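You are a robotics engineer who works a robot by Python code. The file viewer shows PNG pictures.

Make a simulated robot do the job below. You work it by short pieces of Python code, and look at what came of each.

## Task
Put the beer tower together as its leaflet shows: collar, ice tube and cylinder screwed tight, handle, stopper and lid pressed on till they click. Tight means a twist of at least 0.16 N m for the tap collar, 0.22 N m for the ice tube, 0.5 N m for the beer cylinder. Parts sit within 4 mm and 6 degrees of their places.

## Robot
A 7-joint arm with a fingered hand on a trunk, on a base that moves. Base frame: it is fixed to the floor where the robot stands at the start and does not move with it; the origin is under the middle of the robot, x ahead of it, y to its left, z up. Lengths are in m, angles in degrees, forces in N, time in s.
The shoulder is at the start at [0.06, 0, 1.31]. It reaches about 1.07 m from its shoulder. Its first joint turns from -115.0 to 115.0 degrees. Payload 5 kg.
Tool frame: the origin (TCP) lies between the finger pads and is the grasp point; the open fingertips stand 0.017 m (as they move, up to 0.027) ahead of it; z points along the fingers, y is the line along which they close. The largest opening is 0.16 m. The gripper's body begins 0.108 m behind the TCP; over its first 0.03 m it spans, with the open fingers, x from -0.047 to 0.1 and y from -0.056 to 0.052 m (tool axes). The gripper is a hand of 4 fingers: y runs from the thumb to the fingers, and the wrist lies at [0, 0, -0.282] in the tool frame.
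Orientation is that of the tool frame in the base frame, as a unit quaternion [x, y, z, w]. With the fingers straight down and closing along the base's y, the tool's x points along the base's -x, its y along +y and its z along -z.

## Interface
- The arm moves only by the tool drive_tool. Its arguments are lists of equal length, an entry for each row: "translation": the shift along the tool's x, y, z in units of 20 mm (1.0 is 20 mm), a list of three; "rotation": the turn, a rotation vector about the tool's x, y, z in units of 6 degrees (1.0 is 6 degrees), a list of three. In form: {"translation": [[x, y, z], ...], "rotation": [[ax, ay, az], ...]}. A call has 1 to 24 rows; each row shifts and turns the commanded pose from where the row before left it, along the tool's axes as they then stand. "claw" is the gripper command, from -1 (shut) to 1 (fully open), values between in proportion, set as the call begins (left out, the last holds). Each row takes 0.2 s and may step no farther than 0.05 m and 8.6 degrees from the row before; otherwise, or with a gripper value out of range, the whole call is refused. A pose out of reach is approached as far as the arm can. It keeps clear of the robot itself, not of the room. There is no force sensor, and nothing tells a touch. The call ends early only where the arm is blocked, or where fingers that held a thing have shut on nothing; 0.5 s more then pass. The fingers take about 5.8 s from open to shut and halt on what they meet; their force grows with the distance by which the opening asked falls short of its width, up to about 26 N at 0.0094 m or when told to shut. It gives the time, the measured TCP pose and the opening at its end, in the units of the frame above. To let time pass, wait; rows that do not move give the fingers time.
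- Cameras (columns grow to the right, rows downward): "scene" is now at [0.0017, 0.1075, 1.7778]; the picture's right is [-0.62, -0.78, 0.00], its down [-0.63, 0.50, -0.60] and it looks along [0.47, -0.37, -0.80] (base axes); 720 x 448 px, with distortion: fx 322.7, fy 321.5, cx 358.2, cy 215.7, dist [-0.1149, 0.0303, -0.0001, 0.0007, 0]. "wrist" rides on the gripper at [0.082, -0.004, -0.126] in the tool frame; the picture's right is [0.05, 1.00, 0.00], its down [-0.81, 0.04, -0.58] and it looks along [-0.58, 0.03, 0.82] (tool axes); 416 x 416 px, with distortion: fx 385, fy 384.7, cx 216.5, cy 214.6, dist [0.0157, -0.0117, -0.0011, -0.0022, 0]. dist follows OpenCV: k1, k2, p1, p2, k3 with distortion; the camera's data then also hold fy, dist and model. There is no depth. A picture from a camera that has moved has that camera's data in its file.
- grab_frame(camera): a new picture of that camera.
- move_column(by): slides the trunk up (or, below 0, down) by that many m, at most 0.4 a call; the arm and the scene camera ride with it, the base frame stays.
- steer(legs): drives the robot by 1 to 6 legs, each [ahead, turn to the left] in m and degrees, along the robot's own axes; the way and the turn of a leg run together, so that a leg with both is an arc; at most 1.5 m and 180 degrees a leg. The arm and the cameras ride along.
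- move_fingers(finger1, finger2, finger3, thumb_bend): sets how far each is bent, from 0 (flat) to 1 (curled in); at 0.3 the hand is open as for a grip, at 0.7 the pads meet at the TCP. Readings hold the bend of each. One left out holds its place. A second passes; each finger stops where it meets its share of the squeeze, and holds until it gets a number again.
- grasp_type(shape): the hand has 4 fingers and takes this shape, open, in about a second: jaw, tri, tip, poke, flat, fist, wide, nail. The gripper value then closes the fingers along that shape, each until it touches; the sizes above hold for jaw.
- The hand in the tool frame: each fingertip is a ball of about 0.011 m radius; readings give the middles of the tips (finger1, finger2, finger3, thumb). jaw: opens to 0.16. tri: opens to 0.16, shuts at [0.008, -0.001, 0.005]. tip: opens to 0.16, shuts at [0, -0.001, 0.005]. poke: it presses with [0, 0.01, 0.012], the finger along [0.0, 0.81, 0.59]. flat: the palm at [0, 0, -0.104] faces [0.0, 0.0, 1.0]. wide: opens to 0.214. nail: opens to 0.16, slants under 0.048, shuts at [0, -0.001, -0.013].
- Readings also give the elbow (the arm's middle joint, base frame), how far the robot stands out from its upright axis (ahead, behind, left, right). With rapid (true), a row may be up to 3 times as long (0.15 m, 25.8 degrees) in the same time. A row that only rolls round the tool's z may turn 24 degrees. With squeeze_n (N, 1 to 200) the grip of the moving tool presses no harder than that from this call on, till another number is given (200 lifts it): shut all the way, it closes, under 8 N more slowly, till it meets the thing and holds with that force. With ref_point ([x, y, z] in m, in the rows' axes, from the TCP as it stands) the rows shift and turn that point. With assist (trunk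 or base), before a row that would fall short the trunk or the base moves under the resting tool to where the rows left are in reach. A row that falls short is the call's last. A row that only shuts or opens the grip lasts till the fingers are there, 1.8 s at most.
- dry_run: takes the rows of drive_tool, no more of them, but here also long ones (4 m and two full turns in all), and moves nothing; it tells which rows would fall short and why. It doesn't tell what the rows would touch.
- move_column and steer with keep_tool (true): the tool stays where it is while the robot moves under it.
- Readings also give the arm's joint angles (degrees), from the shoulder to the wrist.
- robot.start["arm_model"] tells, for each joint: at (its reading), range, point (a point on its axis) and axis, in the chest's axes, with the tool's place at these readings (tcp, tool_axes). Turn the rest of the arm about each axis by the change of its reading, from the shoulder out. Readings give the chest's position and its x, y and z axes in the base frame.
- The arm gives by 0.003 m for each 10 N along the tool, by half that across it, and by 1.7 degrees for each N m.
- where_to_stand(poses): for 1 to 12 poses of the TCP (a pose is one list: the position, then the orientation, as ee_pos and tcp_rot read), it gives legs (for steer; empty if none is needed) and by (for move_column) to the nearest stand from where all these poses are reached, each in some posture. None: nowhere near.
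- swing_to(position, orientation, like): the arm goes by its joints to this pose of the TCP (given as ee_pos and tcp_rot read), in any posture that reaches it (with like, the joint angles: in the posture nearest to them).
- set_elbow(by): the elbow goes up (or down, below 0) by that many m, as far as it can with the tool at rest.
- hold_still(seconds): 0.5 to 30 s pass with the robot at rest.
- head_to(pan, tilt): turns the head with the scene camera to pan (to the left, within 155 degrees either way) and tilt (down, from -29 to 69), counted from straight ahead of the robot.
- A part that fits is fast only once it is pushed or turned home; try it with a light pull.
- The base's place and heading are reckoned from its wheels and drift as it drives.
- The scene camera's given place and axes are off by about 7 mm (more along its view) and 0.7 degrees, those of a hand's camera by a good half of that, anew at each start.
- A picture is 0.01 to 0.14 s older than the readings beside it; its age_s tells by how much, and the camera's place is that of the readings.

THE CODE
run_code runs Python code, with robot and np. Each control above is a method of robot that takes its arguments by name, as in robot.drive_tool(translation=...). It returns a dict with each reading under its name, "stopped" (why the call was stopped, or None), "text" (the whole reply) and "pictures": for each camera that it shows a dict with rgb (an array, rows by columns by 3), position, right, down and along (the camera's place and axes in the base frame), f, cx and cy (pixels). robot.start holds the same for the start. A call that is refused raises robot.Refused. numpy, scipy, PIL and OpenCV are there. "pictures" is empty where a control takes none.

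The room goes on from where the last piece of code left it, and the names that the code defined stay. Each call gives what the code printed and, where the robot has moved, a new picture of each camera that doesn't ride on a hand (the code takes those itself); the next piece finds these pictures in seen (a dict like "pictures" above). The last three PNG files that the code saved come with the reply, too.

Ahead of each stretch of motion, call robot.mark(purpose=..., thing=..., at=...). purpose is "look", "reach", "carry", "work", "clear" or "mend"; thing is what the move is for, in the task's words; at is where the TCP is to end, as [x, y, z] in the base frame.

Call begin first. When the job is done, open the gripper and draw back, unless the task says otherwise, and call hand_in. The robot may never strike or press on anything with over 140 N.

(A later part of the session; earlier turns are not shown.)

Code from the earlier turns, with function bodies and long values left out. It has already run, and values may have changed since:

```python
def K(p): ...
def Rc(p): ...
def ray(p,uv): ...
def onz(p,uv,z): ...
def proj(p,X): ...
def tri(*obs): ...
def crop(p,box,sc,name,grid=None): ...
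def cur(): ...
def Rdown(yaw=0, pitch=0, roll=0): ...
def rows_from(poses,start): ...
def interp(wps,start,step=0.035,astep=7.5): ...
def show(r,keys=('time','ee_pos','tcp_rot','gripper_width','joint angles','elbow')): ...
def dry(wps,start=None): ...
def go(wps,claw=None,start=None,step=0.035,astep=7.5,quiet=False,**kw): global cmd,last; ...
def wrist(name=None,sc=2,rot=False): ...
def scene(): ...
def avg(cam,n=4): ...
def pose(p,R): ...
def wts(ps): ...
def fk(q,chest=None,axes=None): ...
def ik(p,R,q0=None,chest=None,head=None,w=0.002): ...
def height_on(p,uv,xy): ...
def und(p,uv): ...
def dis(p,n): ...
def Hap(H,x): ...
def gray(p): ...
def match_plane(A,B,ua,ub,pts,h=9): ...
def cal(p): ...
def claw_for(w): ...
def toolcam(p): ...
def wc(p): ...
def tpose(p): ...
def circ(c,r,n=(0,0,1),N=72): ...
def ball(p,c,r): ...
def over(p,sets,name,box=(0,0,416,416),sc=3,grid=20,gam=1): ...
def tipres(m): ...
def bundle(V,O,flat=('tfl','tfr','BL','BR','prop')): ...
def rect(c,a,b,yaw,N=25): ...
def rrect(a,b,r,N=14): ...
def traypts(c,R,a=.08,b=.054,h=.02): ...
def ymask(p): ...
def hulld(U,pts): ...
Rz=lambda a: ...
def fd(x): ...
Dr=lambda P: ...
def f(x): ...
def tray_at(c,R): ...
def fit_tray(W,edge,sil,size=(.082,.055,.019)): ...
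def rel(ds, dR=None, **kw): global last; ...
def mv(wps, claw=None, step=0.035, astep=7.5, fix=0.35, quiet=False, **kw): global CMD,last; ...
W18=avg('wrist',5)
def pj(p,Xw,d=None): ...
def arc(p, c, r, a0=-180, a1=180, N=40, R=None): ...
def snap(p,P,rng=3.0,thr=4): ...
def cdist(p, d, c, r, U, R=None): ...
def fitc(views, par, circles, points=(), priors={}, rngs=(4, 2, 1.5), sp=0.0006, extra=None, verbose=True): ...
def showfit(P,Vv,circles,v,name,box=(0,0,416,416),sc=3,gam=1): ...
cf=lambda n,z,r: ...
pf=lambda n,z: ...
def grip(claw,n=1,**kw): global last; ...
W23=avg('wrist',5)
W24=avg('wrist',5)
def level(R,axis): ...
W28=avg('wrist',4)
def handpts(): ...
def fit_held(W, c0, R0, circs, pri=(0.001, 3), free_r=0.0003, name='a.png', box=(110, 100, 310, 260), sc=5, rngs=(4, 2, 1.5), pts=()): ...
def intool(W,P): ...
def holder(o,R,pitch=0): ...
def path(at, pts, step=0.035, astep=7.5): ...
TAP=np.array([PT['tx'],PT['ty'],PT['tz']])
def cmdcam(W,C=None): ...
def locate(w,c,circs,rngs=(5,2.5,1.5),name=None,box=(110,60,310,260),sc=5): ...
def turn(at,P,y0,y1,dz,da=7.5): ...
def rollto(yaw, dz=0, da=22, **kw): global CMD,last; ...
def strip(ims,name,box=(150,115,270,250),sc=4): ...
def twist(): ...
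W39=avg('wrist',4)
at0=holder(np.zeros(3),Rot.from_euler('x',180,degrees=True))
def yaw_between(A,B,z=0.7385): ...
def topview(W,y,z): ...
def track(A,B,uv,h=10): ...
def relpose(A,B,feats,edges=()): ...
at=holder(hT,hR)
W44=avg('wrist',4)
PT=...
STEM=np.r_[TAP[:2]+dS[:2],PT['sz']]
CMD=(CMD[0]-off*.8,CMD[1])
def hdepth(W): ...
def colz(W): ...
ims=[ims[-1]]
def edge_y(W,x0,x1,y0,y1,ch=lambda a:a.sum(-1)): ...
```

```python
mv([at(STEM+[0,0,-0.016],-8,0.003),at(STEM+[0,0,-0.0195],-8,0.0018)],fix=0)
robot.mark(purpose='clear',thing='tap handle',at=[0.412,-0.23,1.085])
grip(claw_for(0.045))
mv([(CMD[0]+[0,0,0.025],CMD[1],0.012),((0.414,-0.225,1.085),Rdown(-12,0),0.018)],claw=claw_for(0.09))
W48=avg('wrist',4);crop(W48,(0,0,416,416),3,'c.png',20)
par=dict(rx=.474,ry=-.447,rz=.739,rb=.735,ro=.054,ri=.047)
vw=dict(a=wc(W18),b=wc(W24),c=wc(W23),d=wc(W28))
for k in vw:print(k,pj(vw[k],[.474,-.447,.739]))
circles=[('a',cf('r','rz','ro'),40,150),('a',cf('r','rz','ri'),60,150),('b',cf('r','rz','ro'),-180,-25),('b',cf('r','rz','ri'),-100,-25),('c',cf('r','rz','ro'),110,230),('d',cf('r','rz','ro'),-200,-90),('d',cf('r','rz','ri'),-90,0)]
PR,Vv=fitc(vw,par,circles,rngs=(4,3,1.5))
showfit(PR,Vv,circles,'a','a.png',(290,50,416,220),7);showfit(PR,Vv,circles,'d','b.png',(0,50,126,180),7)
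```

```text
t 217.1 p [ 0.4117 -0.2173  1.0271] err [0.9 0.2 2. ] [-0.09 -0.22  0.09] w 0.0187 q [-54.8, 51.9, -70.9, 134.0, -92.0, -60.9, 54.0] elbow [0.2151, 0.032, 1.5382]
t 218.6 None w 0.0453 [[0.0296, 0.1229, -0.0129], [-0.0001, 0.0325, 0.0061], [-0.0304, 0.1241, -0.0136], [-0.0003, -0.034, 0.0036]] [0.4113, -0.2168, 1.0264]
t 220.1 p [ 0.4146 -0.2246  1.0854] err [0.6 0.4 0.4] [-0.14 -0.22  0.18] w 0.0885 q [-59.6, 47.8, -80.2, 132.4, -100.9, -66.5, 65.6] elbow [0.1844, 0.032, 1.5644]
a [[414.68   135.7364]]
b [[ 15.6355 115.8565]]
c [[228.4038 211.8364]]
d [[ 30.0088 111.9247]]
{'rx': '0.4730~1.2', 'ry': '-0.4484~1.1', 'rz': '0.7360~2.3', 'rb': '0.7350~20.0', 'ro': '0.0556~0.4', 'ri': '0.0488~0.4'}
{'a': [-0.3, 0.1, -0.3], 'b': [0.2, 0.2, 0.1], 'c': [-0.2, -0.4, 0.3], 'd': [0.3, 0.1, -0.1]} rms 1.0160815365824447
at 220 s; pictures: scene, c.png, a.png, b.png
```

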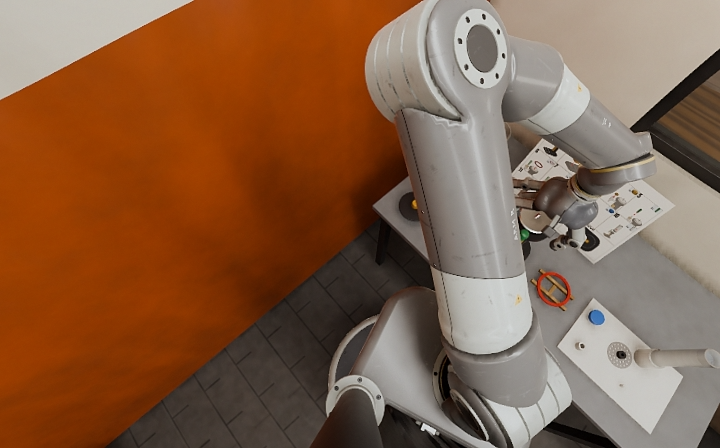

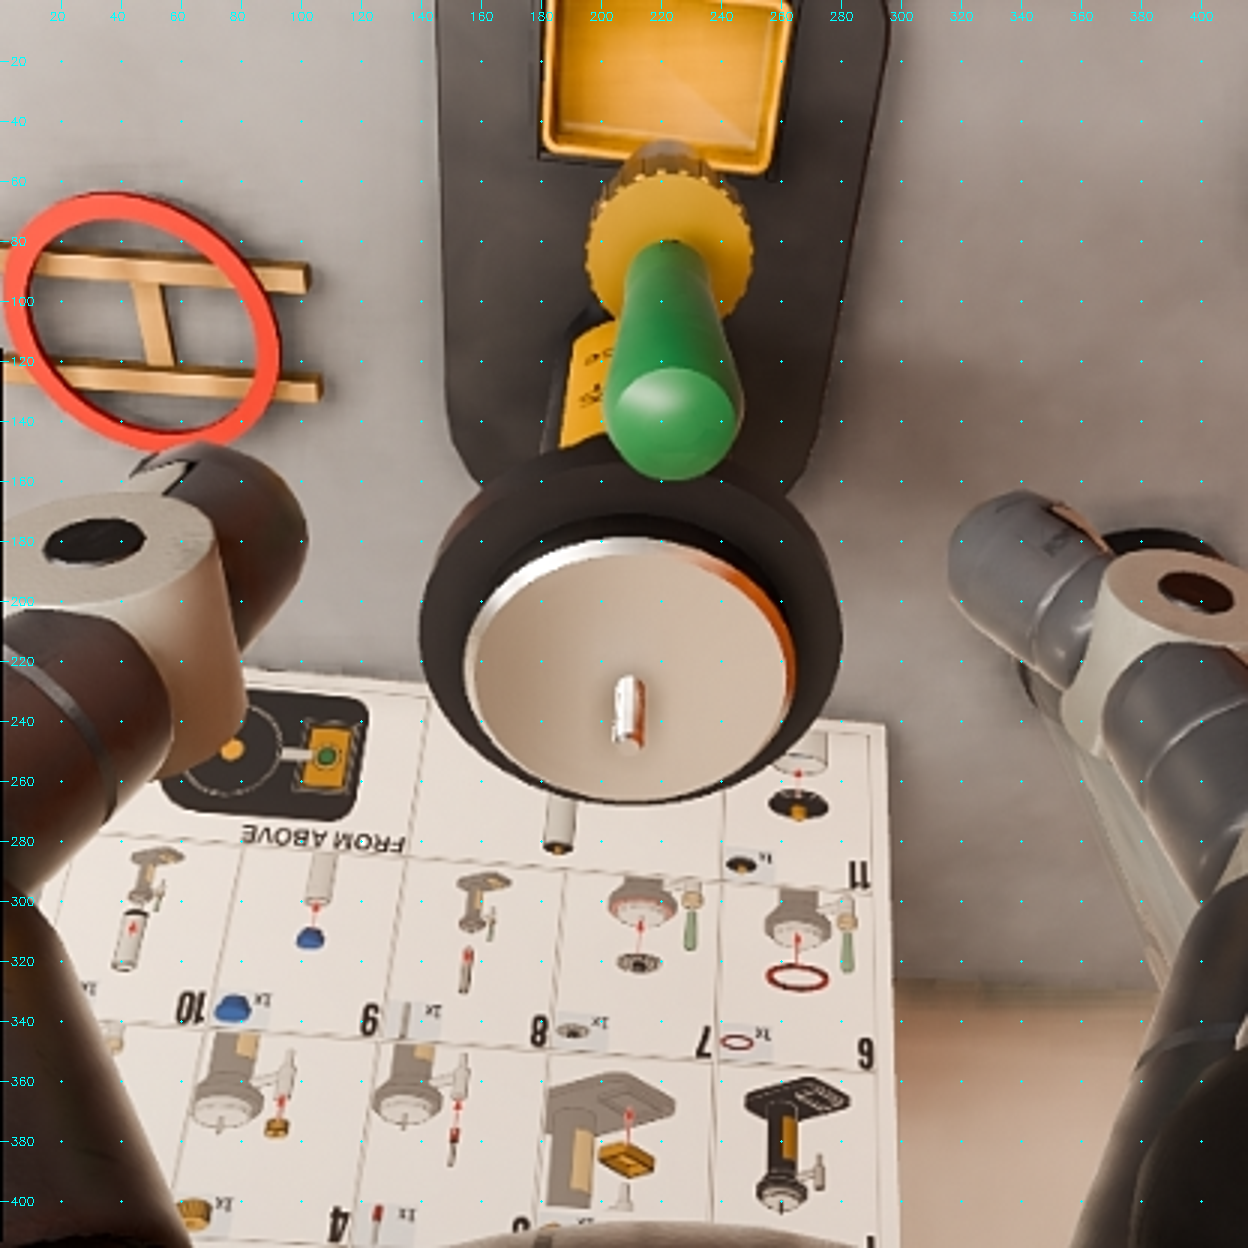

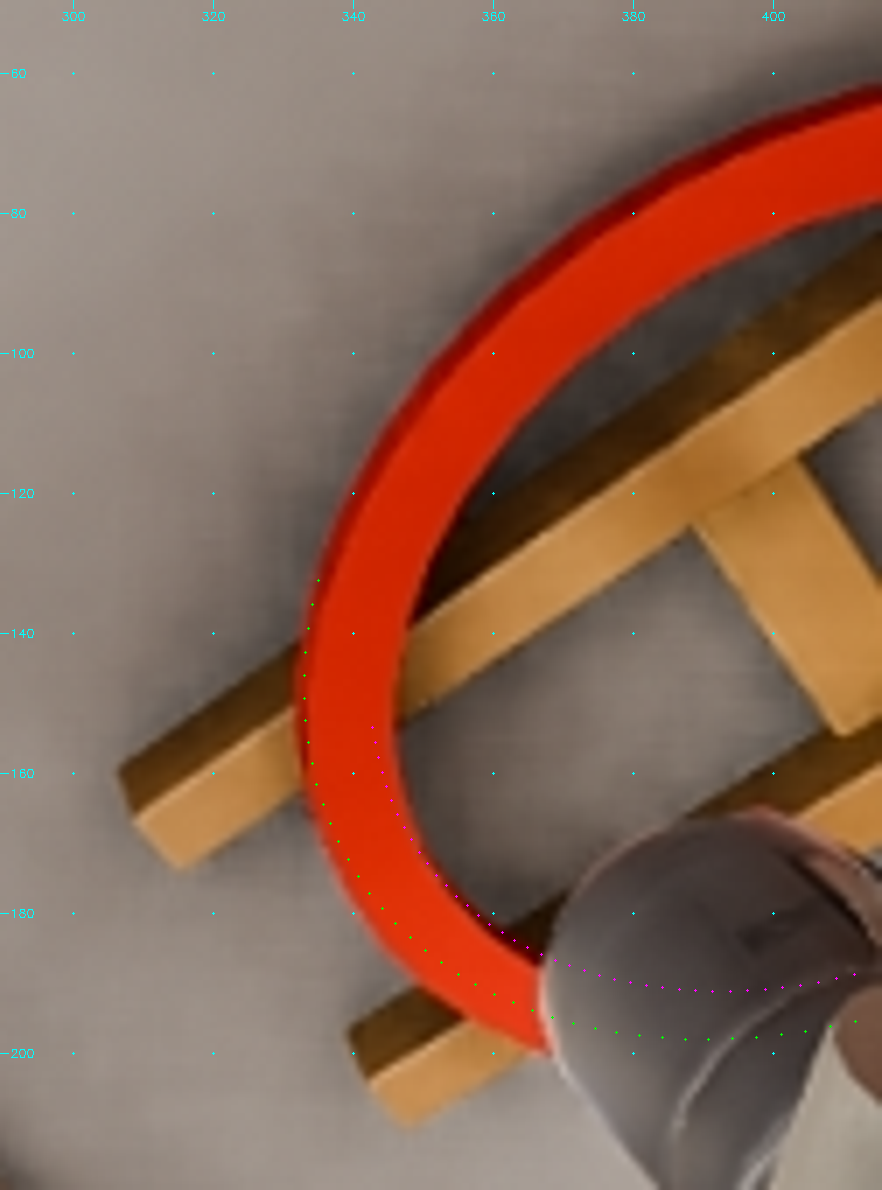

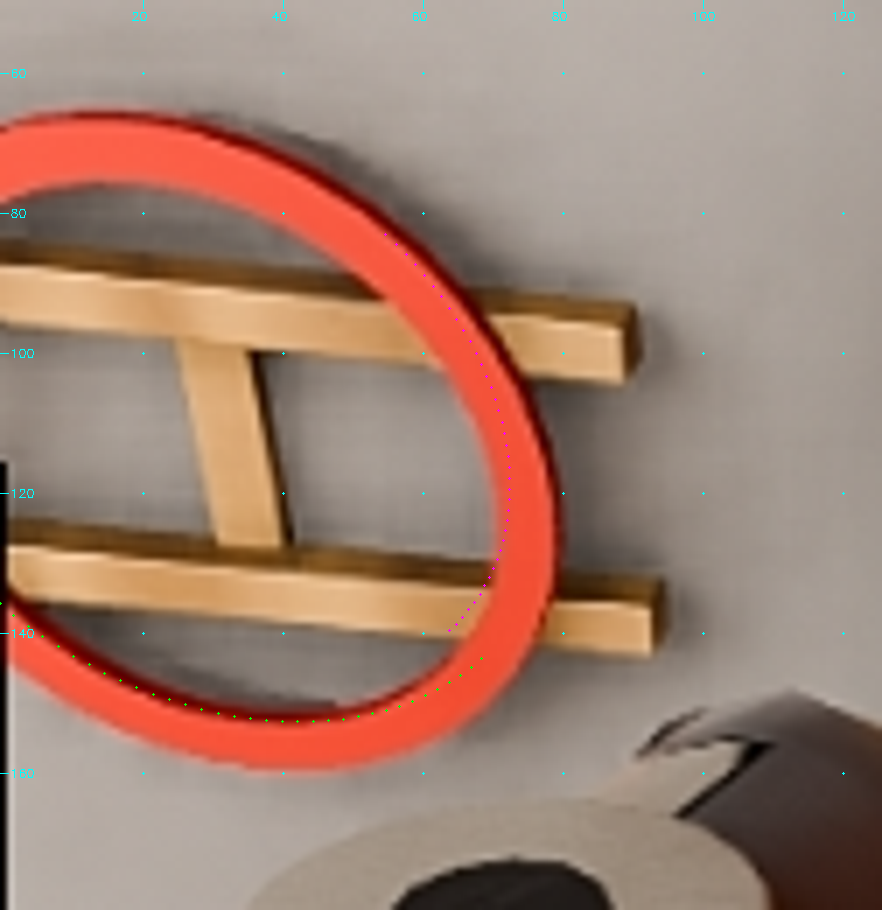

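```python
vw=dict(a=wc(W18),b=wc(W24),c=wc(W23),d=wc(W28),e=wc(W48))
Pp=np.array([onz(vw['e'],uv,.739) for uv in[(40,64.3),(1.5,95),(92.3,118),(45,148.7),(70,76),(15,129)]]);A=np.c_[2*Pp[:,:2],np.ones(6)];c=np.linalg.lstsq(A,(Pp[:,:2]**2).sum(1),rcond=None)[0];print(c[:2],np.sqrt(c[2]+c[:2]@c[:2]))
par=dict(rx=c[0],ry=c[1],rz=.739,rb=.735,ro=.058,ri=.048)
circles=[('a',cf('r','rz','ro'),100,135),('a',cf('r','rb','ro'),-20,60),('a',cf('r','rz','ri'),-20,70),('b',cf('r','rz','ro'),-180,-100),('b',cf('r','rz','ri'),-70,40),('c',cf('r','rz','ro'),110,230),('d',cf('r','rz','ro'),-190,-100),('d',cf('r','rz','ri'),-70,60),('e',cf('r','rz','ro'),100,200),('e',cf('r','rz','ri'),-70,70),('e',cf('r','rb','ro'),-70,70)]
PR,Vv=fitc(vw,par,circles,rngs=(3,2,1.5))
showfit(PR,Vv,circles,'a','a.png',(290,50,416,220),6)
w=Vv['a'];b=onz(w,(306.3,160),.724);print('bar',b,height_on(w,(308.7,166.7),b[:2]))
print('bars',[onz(Vv['e'],uv,.734) for uv in [(101,92),(105,129),(0,86),(0,124)]])
vw=dict(a=wc(W48),b=wc(W39),c=wc(W23),d=wc(W24),e=wc(W44))
par=dict(hx=.528,hy=-.2463,dz=.962,dr=.0445,nz=.960,nr=.0465,fz=.947,fr=.063,sz=.9854)
circles=[('a',cf('h','dz','dr'),-60,60),('a',cf('h','nz','nr'),-120,120),('a',cf('h','fz','nr'),-50,50),('a',cf('h','fz','fr'),90,150),('a',cf('h','fz','fr'),-150,-90),
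('b',cf('h','dz','dr'),-60,30),('b',cf('h','nz','nr'),-120,20),('b',cf('h','fz','nr'),-50,20),('b',cf('h','fz','fr'),-140,-90),
('c',cf('h','dz','dr'),-40,40),('c',cf('h','nz','nr'),-40,40),('c',cf('h','fz','nr'),-40,40),('d',cf('h','nz','nr'),-120,10),('d',cf('h','fz','fr'),-140,-90)]
points=[('c',pf('h','sz'),(400,198.7)),('d',pf('h','sz'),(183.3,307)),('a',pf('h','sz'),(208.3,248))]
PH,Vv=fitc(vw,par,circles,points,rngs=(2.5,1.5,1.2))
showfit(PH,Vv,circles,'a','b.png',(130,140,290,280),7);showfit(PH,Vv,circles,'c','c.png',(280,70,416,240),6)
locate(Vv['a'],np.r_[TAP[:2],STEM[2]-.016+.0685],[(0,.0102,-180,180)])
```

```text
[ 0.4794 -0.4505] 0.05634544443984693
{'rx': '0.4790~0.9', 'ry': '-0.4518~0.9', 'rz': '0.7370~1.8', 'rb': '0.7330~2.0', 'ro': '0.0565~0.3', 'ri': '0.0474~0.3'}
{'a': [0.8, -0.2, 0.2], 'b': [-0.1, -0.0, 0.0], 'c': [0.1, -0.0, 0.1], 'd': [-0.3, 0.0, -0.1], 'e': [-0.3, 0.3, -0.1]} rms 0.4975977550359446
bar [ 0.4337 -0.5119  0.724 ] (np.float64(0.734414973994528), np.float64(4.725459290997857e-05))
bars [array([ 0.4671, -0.3767,  0.734 ]), array([ 0.5153, -0.3876,  0.734 ]), array([ 0.4417, -0.4977,  0.734 ]), array([ 0.4883, -0.5215,  0.734 ])]
{'hx': '0.5284~1.7', 'hy': '-0.2458~0.6', 'dz': '0.9612~2.1', 'dr': '0.0438~0.5', 'nz': '0.9579~2.1', 'nr': '0.0467~0.4', 'fz': '0.9451~2.2', 'fr': '0.0614~0.5', 'sz': '0.9852~1.9'}
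{'a': [0.1, -0.2, -0.3], 'b': [0.3, -0.1, 0.4], 'c': [0.5, -0.4, -0.0], 'd': [-1.5, 1.0, -0.1], 'e': [0.0, 0.0, 0.0]} rms 0.8581227909124138
seen at [ 0.4133 -0.2182] off mm [ 1.51 -0.87] rms 0.4 70
at 220 s; pictures: a.png, b.png, c.png
```

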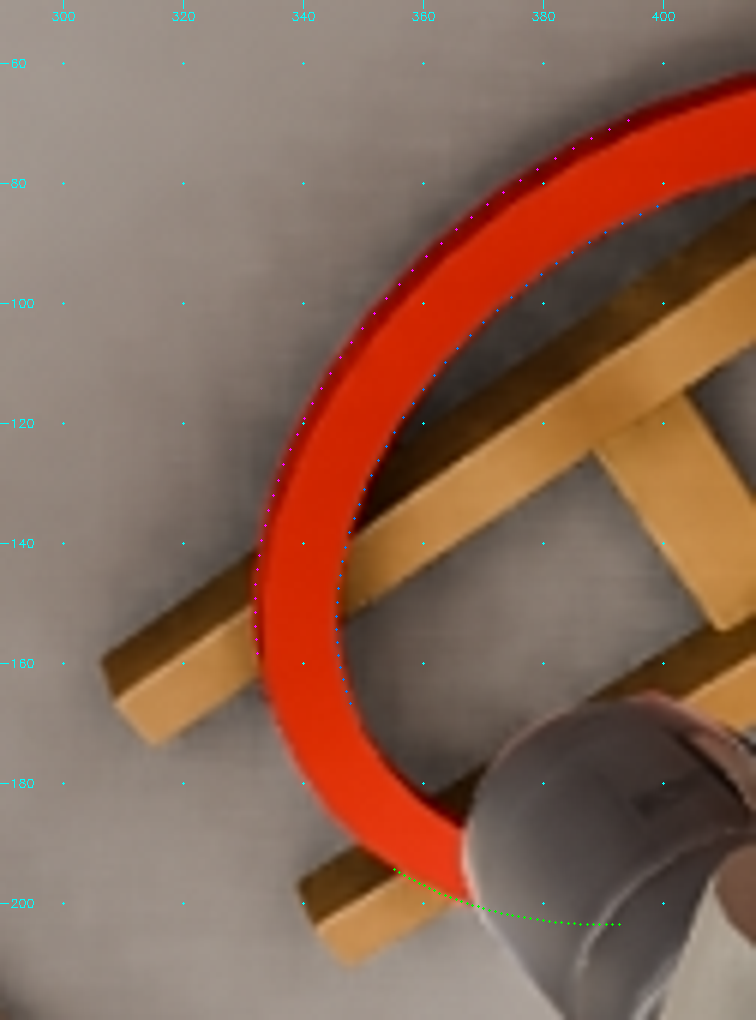

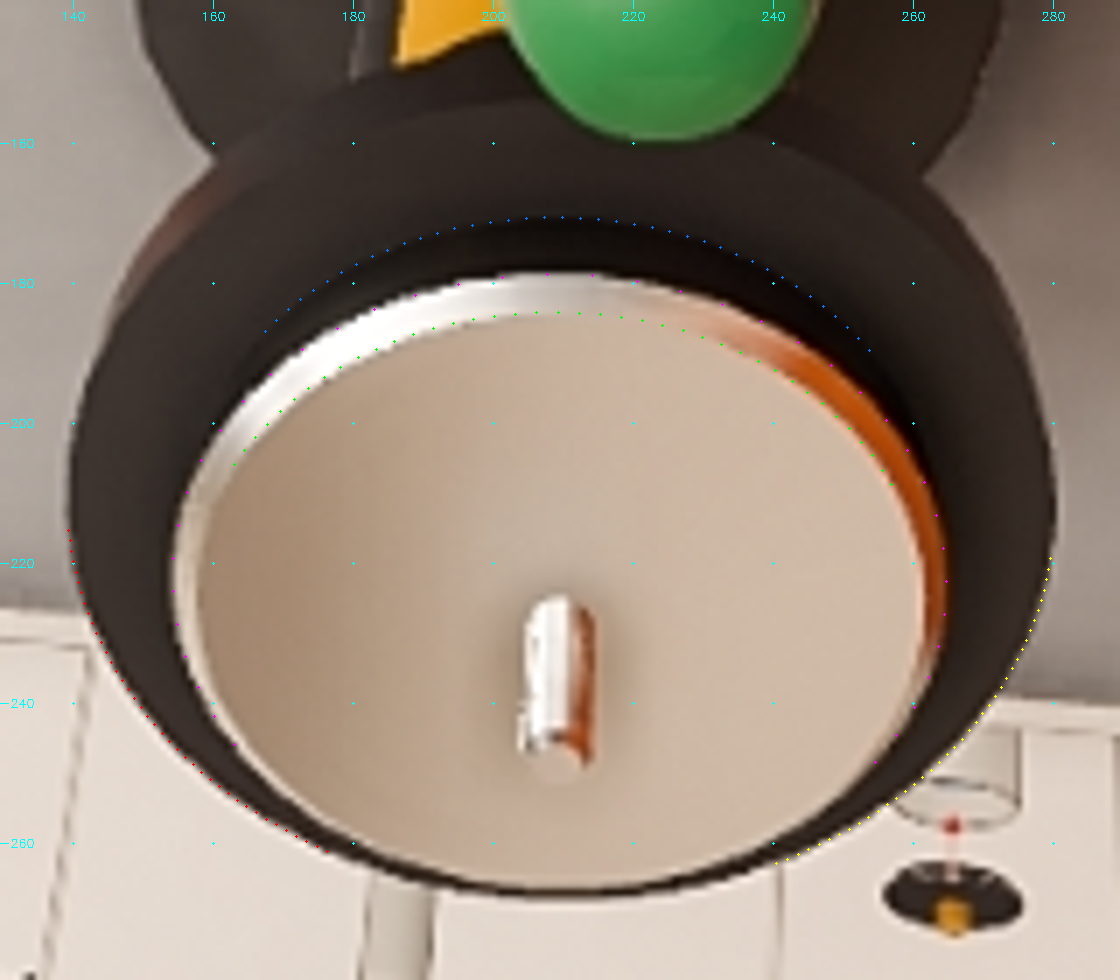

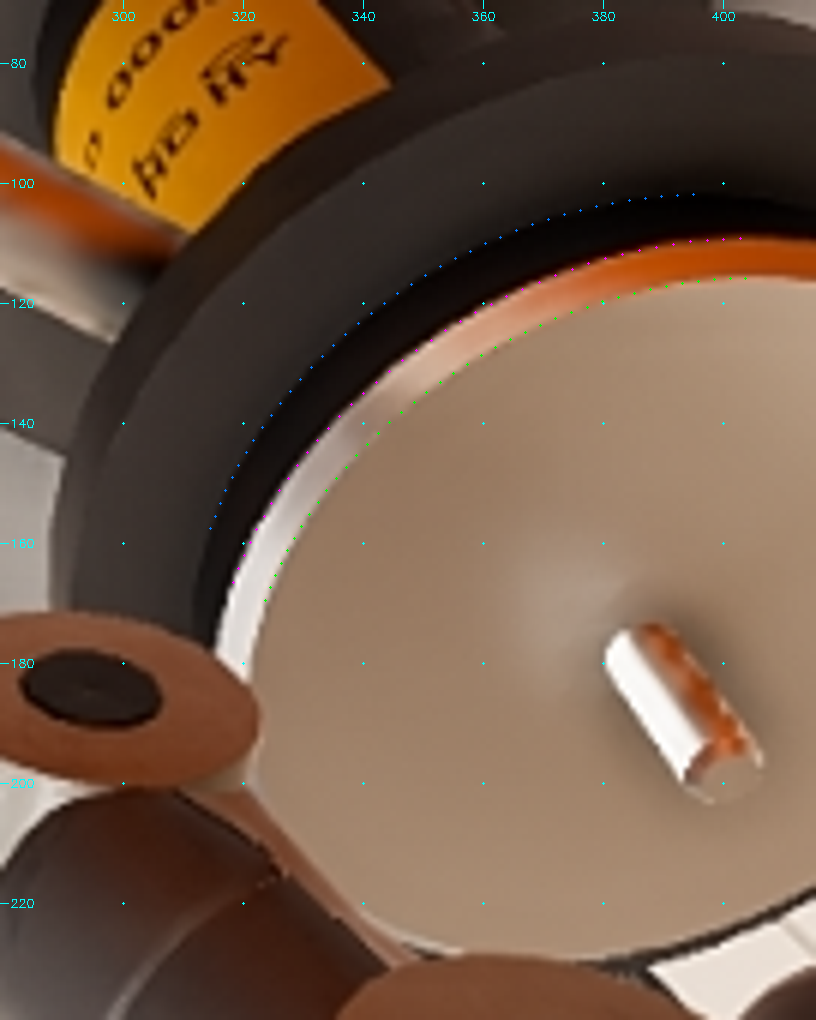

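```python
HEAD=np.array([0.5283,-0.2460,0.9612]);RING=np.array([0.4786,-0.4513,0.738])
robot.mark(purpose='reach',thing='seal ring',at=[0.4786,-0.4513,0.742])
last=robot.grasp_type(shape='jaw')
wps=path(at0,[(CMD[0],-12),((0.43,-0.33,1.085),-35),((0.465,-0.44,1.0),-75),((0.478,-0.445,0.87),-100),((0.480,-0.443,0.80),-104)],step=0.035)
dry(wps[1::2]);mv(wps,claw=claw_for(0.132))
print(last['fingertips'])
W49=avg('wrist',4)
rcs=[(0,.0563,110,250),(0,.0474,-70,70),(-.004,.0563,-70,70)]
off=locate(cmdcam(W49),RING,rcs,name='a.png',box=(0,0,416,416),sc=3)
```

```text
every row is in reach
fingertips at the last pose, as now bent (base frame): [[0.574, -0.435, 0.826], [0.565, -0.464, 0.825], [0.561, -0.494, 0.826], [0.392, -0.424, 0.826]]
t 224.6 p [ 0.4798 -0.442   0.7994] err [-0.2  1.  -0.6] [-0.07  0.09  0.03] w 0.1313 q [-8.1, 81.4, -49.2, 101.9, -76.1, -56.6, 125.0] elbow [0.4118, -0.152, 1.3427]
[[0.031, 0.0767, 0.006], [0.0003, 0.0773, 0.006], [-0.0299, 0.0758, 0.0063], [0.0003, -0.0778, 0.0046]]
seen at [ 0.4799 -0.4529] off mm [ 1.32 -1.58] rms 0.4 84
at 225 s; pictures: scene, a.png
```

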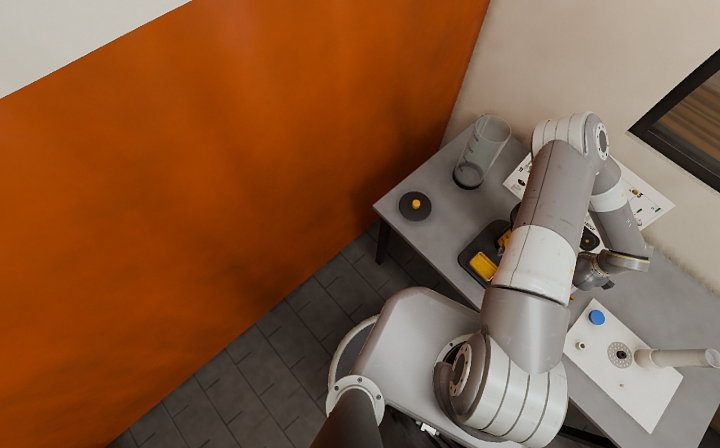

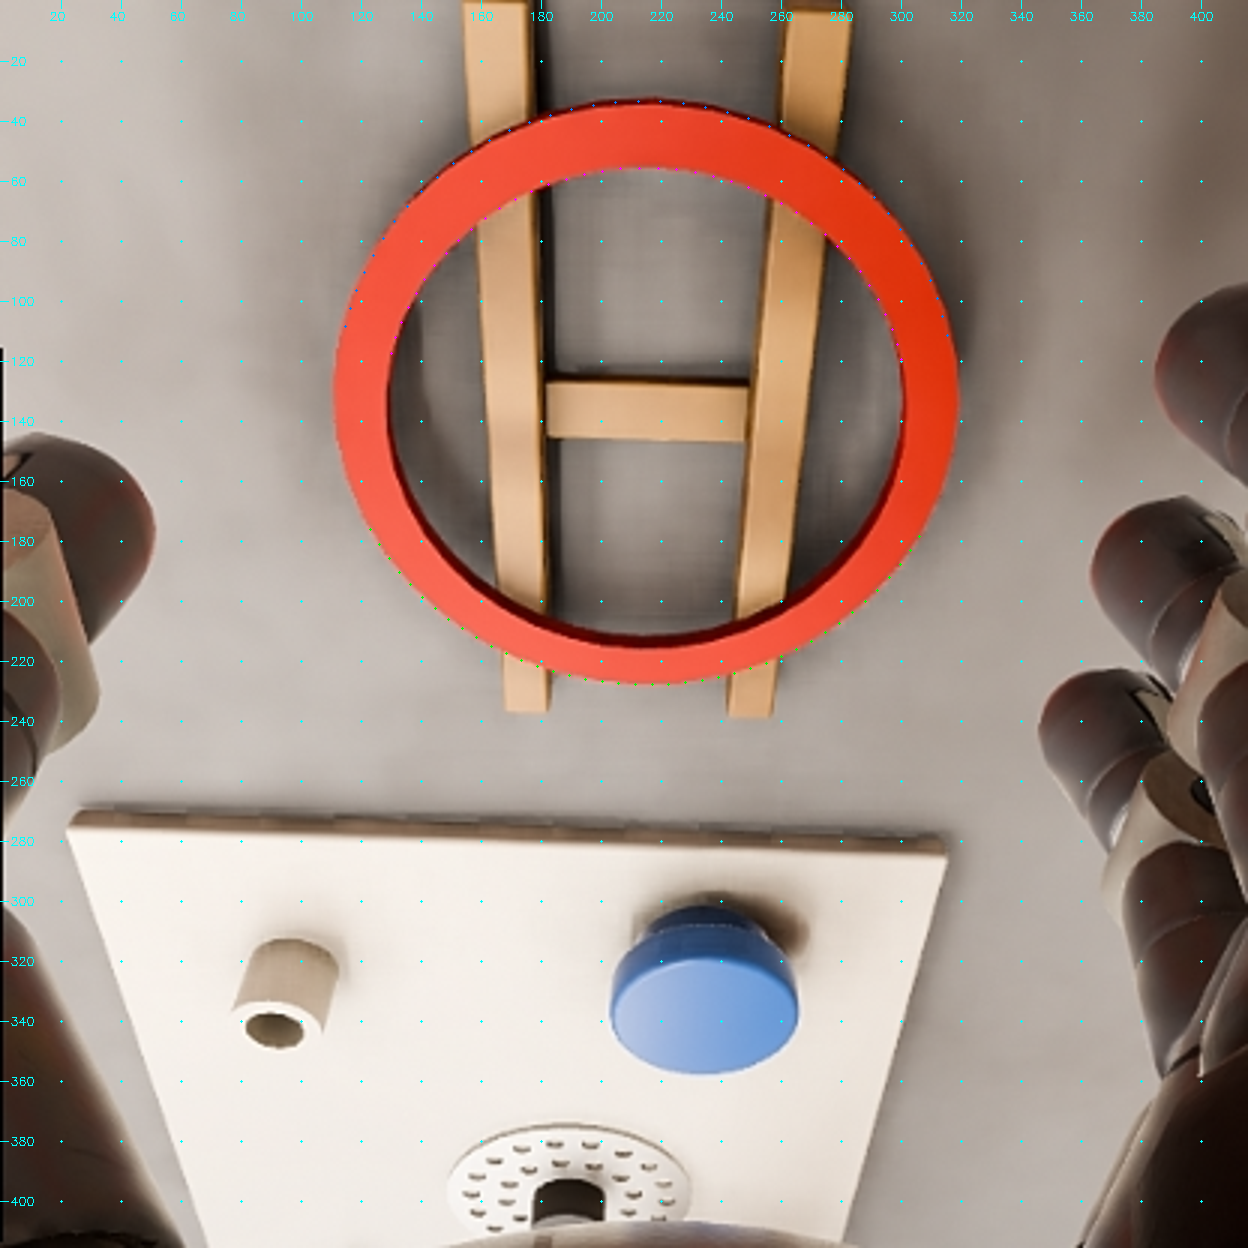

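```python
RING=RING+off*.8
Rg=Rdown(-104,0);g=np.r_[RING[:2],0.7413]
mv([(g+[0,0,0.02],Rg,0.013),(g+[0,0,0.005],Rg,0.005),(g,Rg,0.002)],claw=claw_for(0.124),fix=0)
W50=avg('wrist',4);print(tpose(W50)[0]-g,last['fingertips'])
rcs=[(0,.0567,130,230),(0,.0472,-70,70),(-.004,.0567,-60,60)]
off=locate(cmdcam(W50),RING,rcs,name='a.png',box=(0,0,416,416),sc=3)
```

```text
t 226.8 p [ 0.4803 -0.453   0.7417] err [ 0.6 -0.4  0.4] [-0.07  0.09  0.19] w 0.1227 q [-4.3, 87.7, -45.9, 95.3, -74.1, -53.5, 123.4] elbow [0.4144, -0.1743, 1.2964]
[ 0.0005  0.0003 -0.0002] [[0.03, 0.0731, 0.006], [0.0003, 0.0725, 0.0065], [-0.0308, 0.0723, 0.0059], [0.0003, -0.0749, 0.0045]]
seen at [ 0.4793 -0.4512] off mm [-0.38  1.35] rms 0.7 67
at 227 s; pictures: scene, a.png
```

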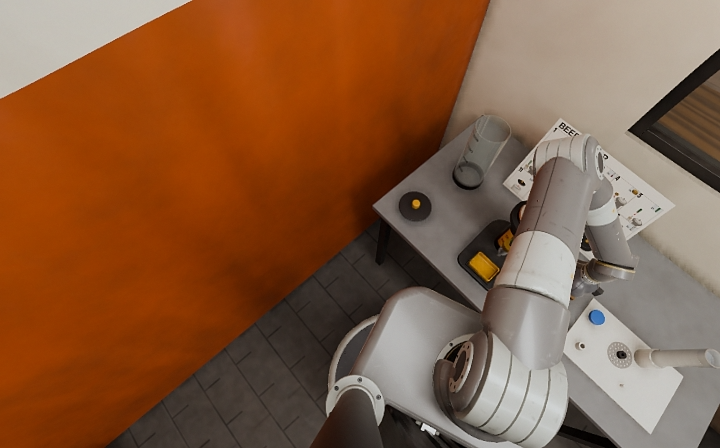

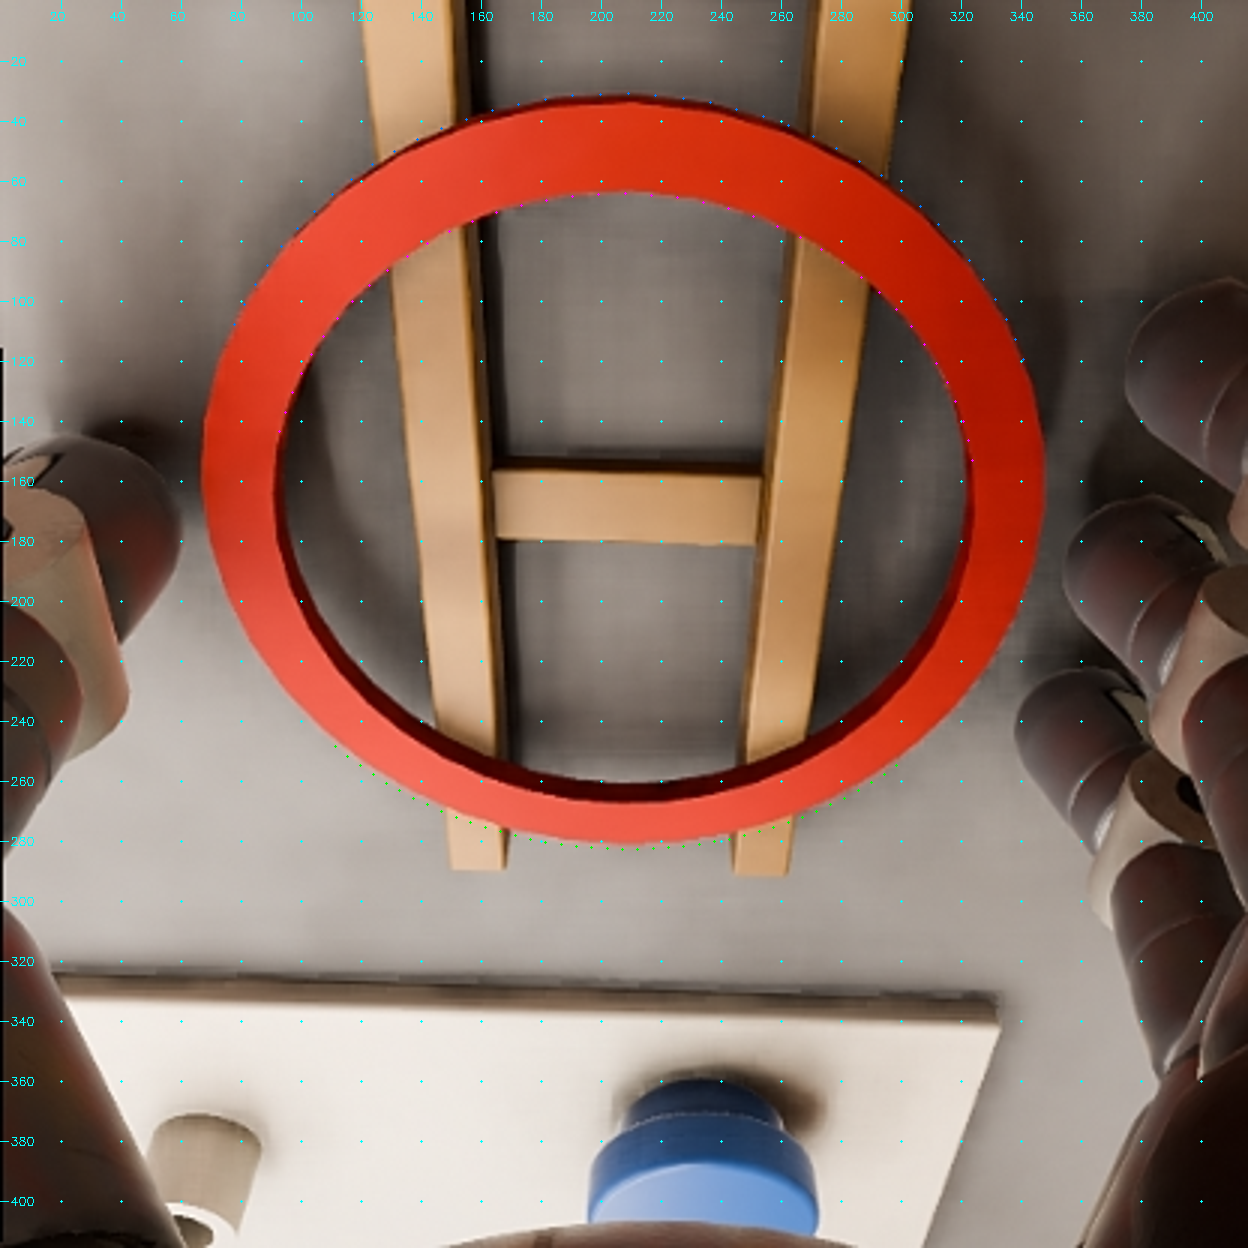

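```python
mv([(g+[0,0.0004,-0.0008],Rg)],claw=-1,squeeze_n=9,fix=0);grip(-1,4)
W51=avg('wrist',4);print(tpose(W51)[0]-g);crop(W51,(0,0,416,330),3,'a.png',20)
```

```text
t 229.0 p [ 0.4802 -0.452   0.7401] err [ 0.5  0.2 -0.4] [-0.07  0.09  0.19] w 0.0981 q [-4.4, 87.7, -45.8, 95.4, -74.0, -53.4, 123.3] elbow [0.4157, -0.1761, 1.2965]
t 229.9 None w 0.0978 [[0.0302, 0.0537, 0.0059], [0.0007, 0.0642, 0.0074], [-0.03, 0.0556, 0.0053], [-0.0008, -0.069, 0.0043]] [0.4802, -0.452, 0.7401]
[ 0.0005  0.0007 -0.0017]
at 230 s; pictures: scene, a.png
```

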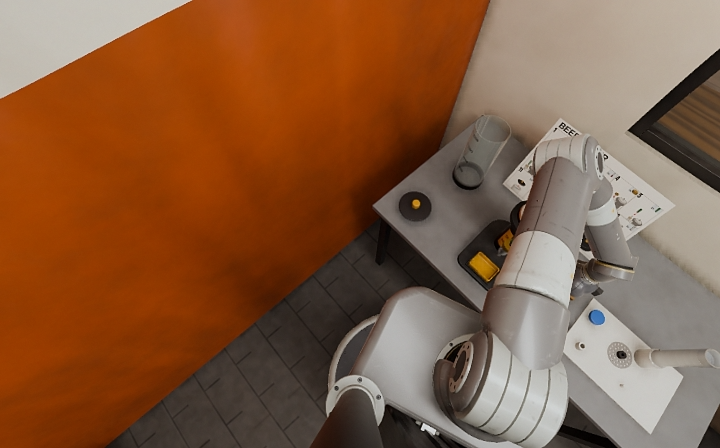

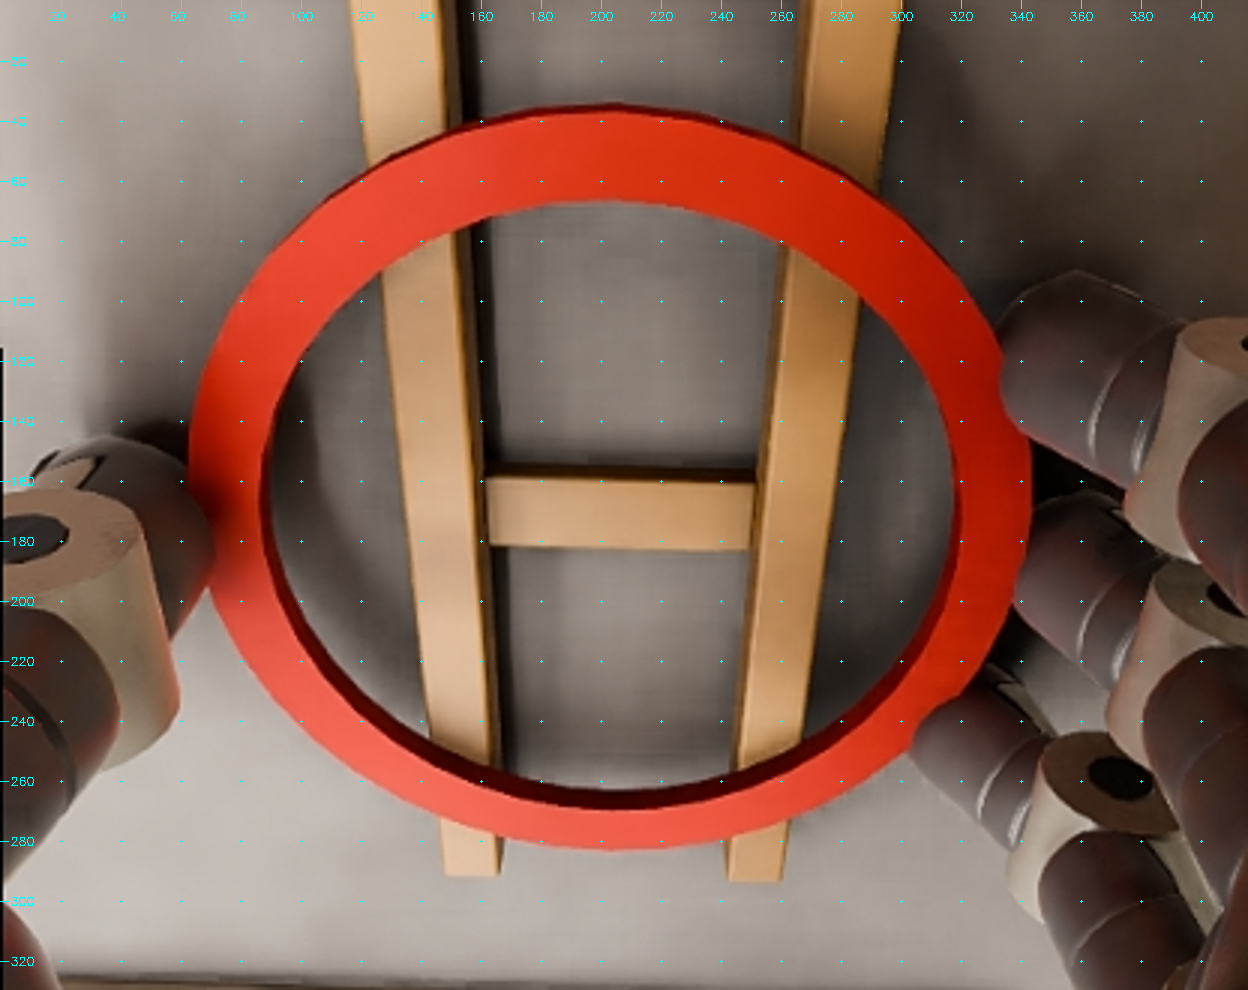

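```python
robot.mark(purpose='carry',thing='seal ring',at=[0.528,-0.246,0.962])
mv([(g+[0,0,0.006],Rg,0.003),(g+[0,0,0.045],Rg,0.012)])
W52=avg('wrist',4);print(last['fingertips'])
rcs=[(0,.0563,130,230),(0,.0473,-90,90),(-.004,.0563,-60,60),(0,.0473,140,220)]
rT,rR=fit_held(W52,np.array([0.0003,-0.0022,0.0045]),Rg.inv(),rcs,pri=(0.0015,2),box=(0,0,416,330),sc=3,free_r=.0002)
```

```text
t 231.7 p [ 0.4793 -0.4523  0.7864] err [-0.4  0.3  0.1] [0.   0.   0.19] w 0.0978 q [-6.4, 83.2, -48.6, 99.9, -75.4, -56.2, 124.1] elbow [0.4124, -0.1643, 1.333]
[[0.0302, 0.0537, 0.0059], [0.0007, 0.0642, 0.0074], [-0.03, 0.0556, 0.0053], [-0.0008, -0.069, 0.0043]]
origin [ 0.0001 -0.0024  0.0045] shift mm [-0.2 -0.2  0. ] tilt [-1.1  0.4] axis [-0.0203 -0.003   0.9998] r [np.float64(0.0565), np.float64(0.047), np.float64(0.0564), np.float64(0.0472)] rms 0.77
at 232 s; pictures: scene, a.png
```

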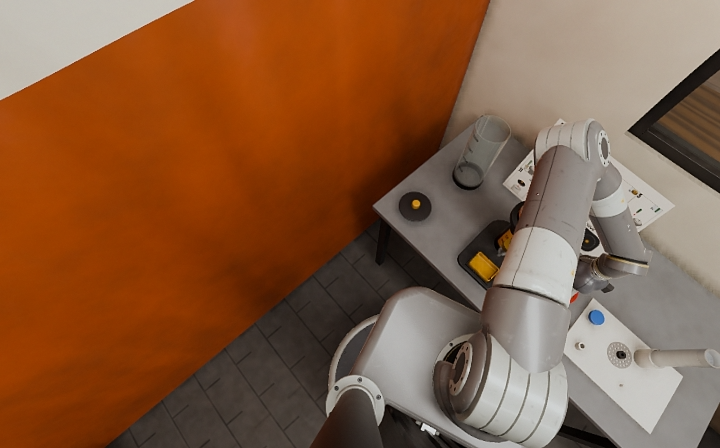

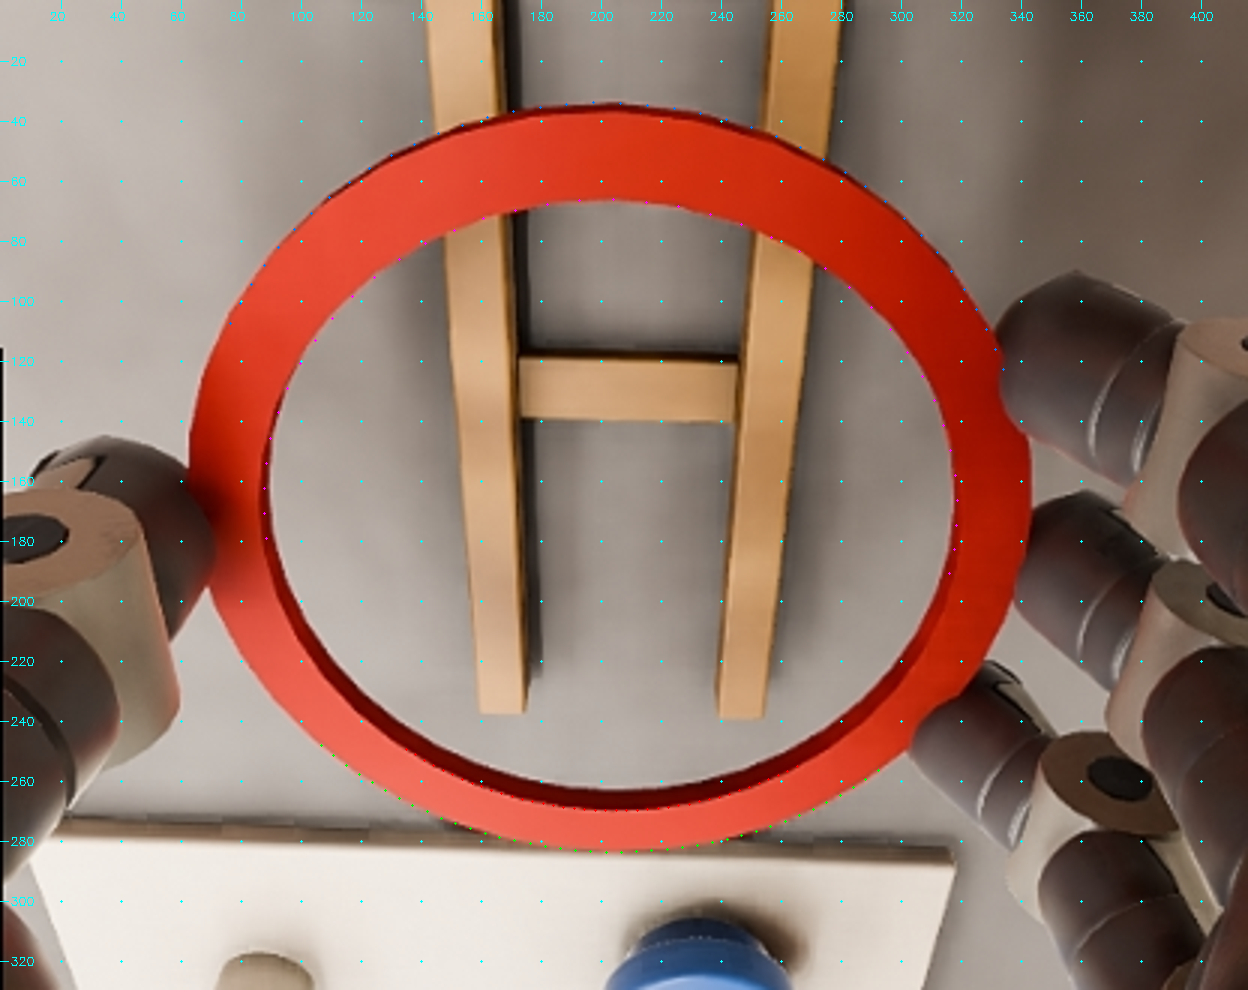

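```python
rR=Rg.inv();at=holder(rT,rR)
mv(path(at,[(CMD[0]+CMD[1].apply(rT),-104),((0.488,-0.44,0.93),-100),((0.51,-0.37,1.025),-92),((0.523,-0.275,1.045),-80)],step=0.033))
W53=avg('wrist',4)
mv(path(at,[(CMD[0]+CMD[1].apply(rT),-80),(HEAD+[0,0,0.06],-35),(HEAD+[0,0,0.028],-14)],step=0.01,astep=7))
W54=avg('wrist',4)
vw=dict(a=wc(W48),b=wc(W39),c=wc(W23),d=wc(W53),e=wc(W54))
circles=[('a',cf('h','dz','dr'),-60,60),('a',cf('h','nz','nr'),-120,120),('a',cf('h','fz','nr'),-50,50),('a',cf('h','fz','fr'),90,150),('a',cf('h','fz','fr'),-150,-90),
('b',cf('h','dz','dr'),-60,30),('b',cf('h','nz','nr'),-120,20),('b',cf('h','fz','nr'),-50,20),('b',cf('h','fz','fr'),-140,-90),
('c',cf('h','dz','dr'),-40,40),('c',cf('h','nz','nr'),-40,40),('c',cf('h','fz','nr'),-40,40),('d',cf('h','nz','nr'),50,130),('d',cf('h','nz','nr'),-130,-50),('d',cf('h','fz','fr'),110,250),('e',cf('h','nz','nr'),50,130),('e',cf('h','nz','nr'),-130,-50),('e',cf('h','fz','fr'),130,230)]
points=[('c',pf('h','sz'),(400,198.7)),('a',pf('h','sz'),(208.3,248))]
PH,Vv=fitc(vw,PH,circles,points,rngs=(3,2,1.2))
showfit(PH,Vv,circles,'d','a.png',(0,0,416,330),3);showfit(PH,Vv,circles,'e','b.png',(0,0,416,330),3)
```

```text
t 234.5 p [ 0.5235 -0.2749  1.0501] err [-1.9 -0.2  0.6] [ 0.    0.   -0.18] w 0.0978 q [-38.4, 55.9, -67.8, 112.7, -98.0, -70.2, 135.6] elbow [0.2885, -0.0141, 1.5104]
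t 236.8 p [ 0.5306 -0.244   0.9939] err [ 1.6 -0.3  0.2] [ 0.13  0.1  -0.25] w 0.0978 q [-37.2, 58.5, -59.9, 111.6, -96.9, -63.2, 69.6] elbow [0.2987, -0.012, 1.4939]
{'hx': '0.5282~0.6', 'hy': '-0.2457~0.4', 'dz': '0.9611~1.1', 'dr': '0.0439~0.4', 'nz': '0.9576~1.0', 'nr': '0.0467~0.2', 'fz': '0.9448~1.0', 'fr': '0.0613~0.3', 'sz': '0.9857~0.9'}
{'a': [-0.2, -0.1, -0.3], 'b': [0.1, -0.0, 0.2], 'c': [0.2, -0.2, 0.2], 'd': [0.2, 0.7, -0.2], 'e': [-0.2, -0.3, 0.1]} rms 0.27029327229821515
at 237 s; pictures: scene, a.png, b.png
```

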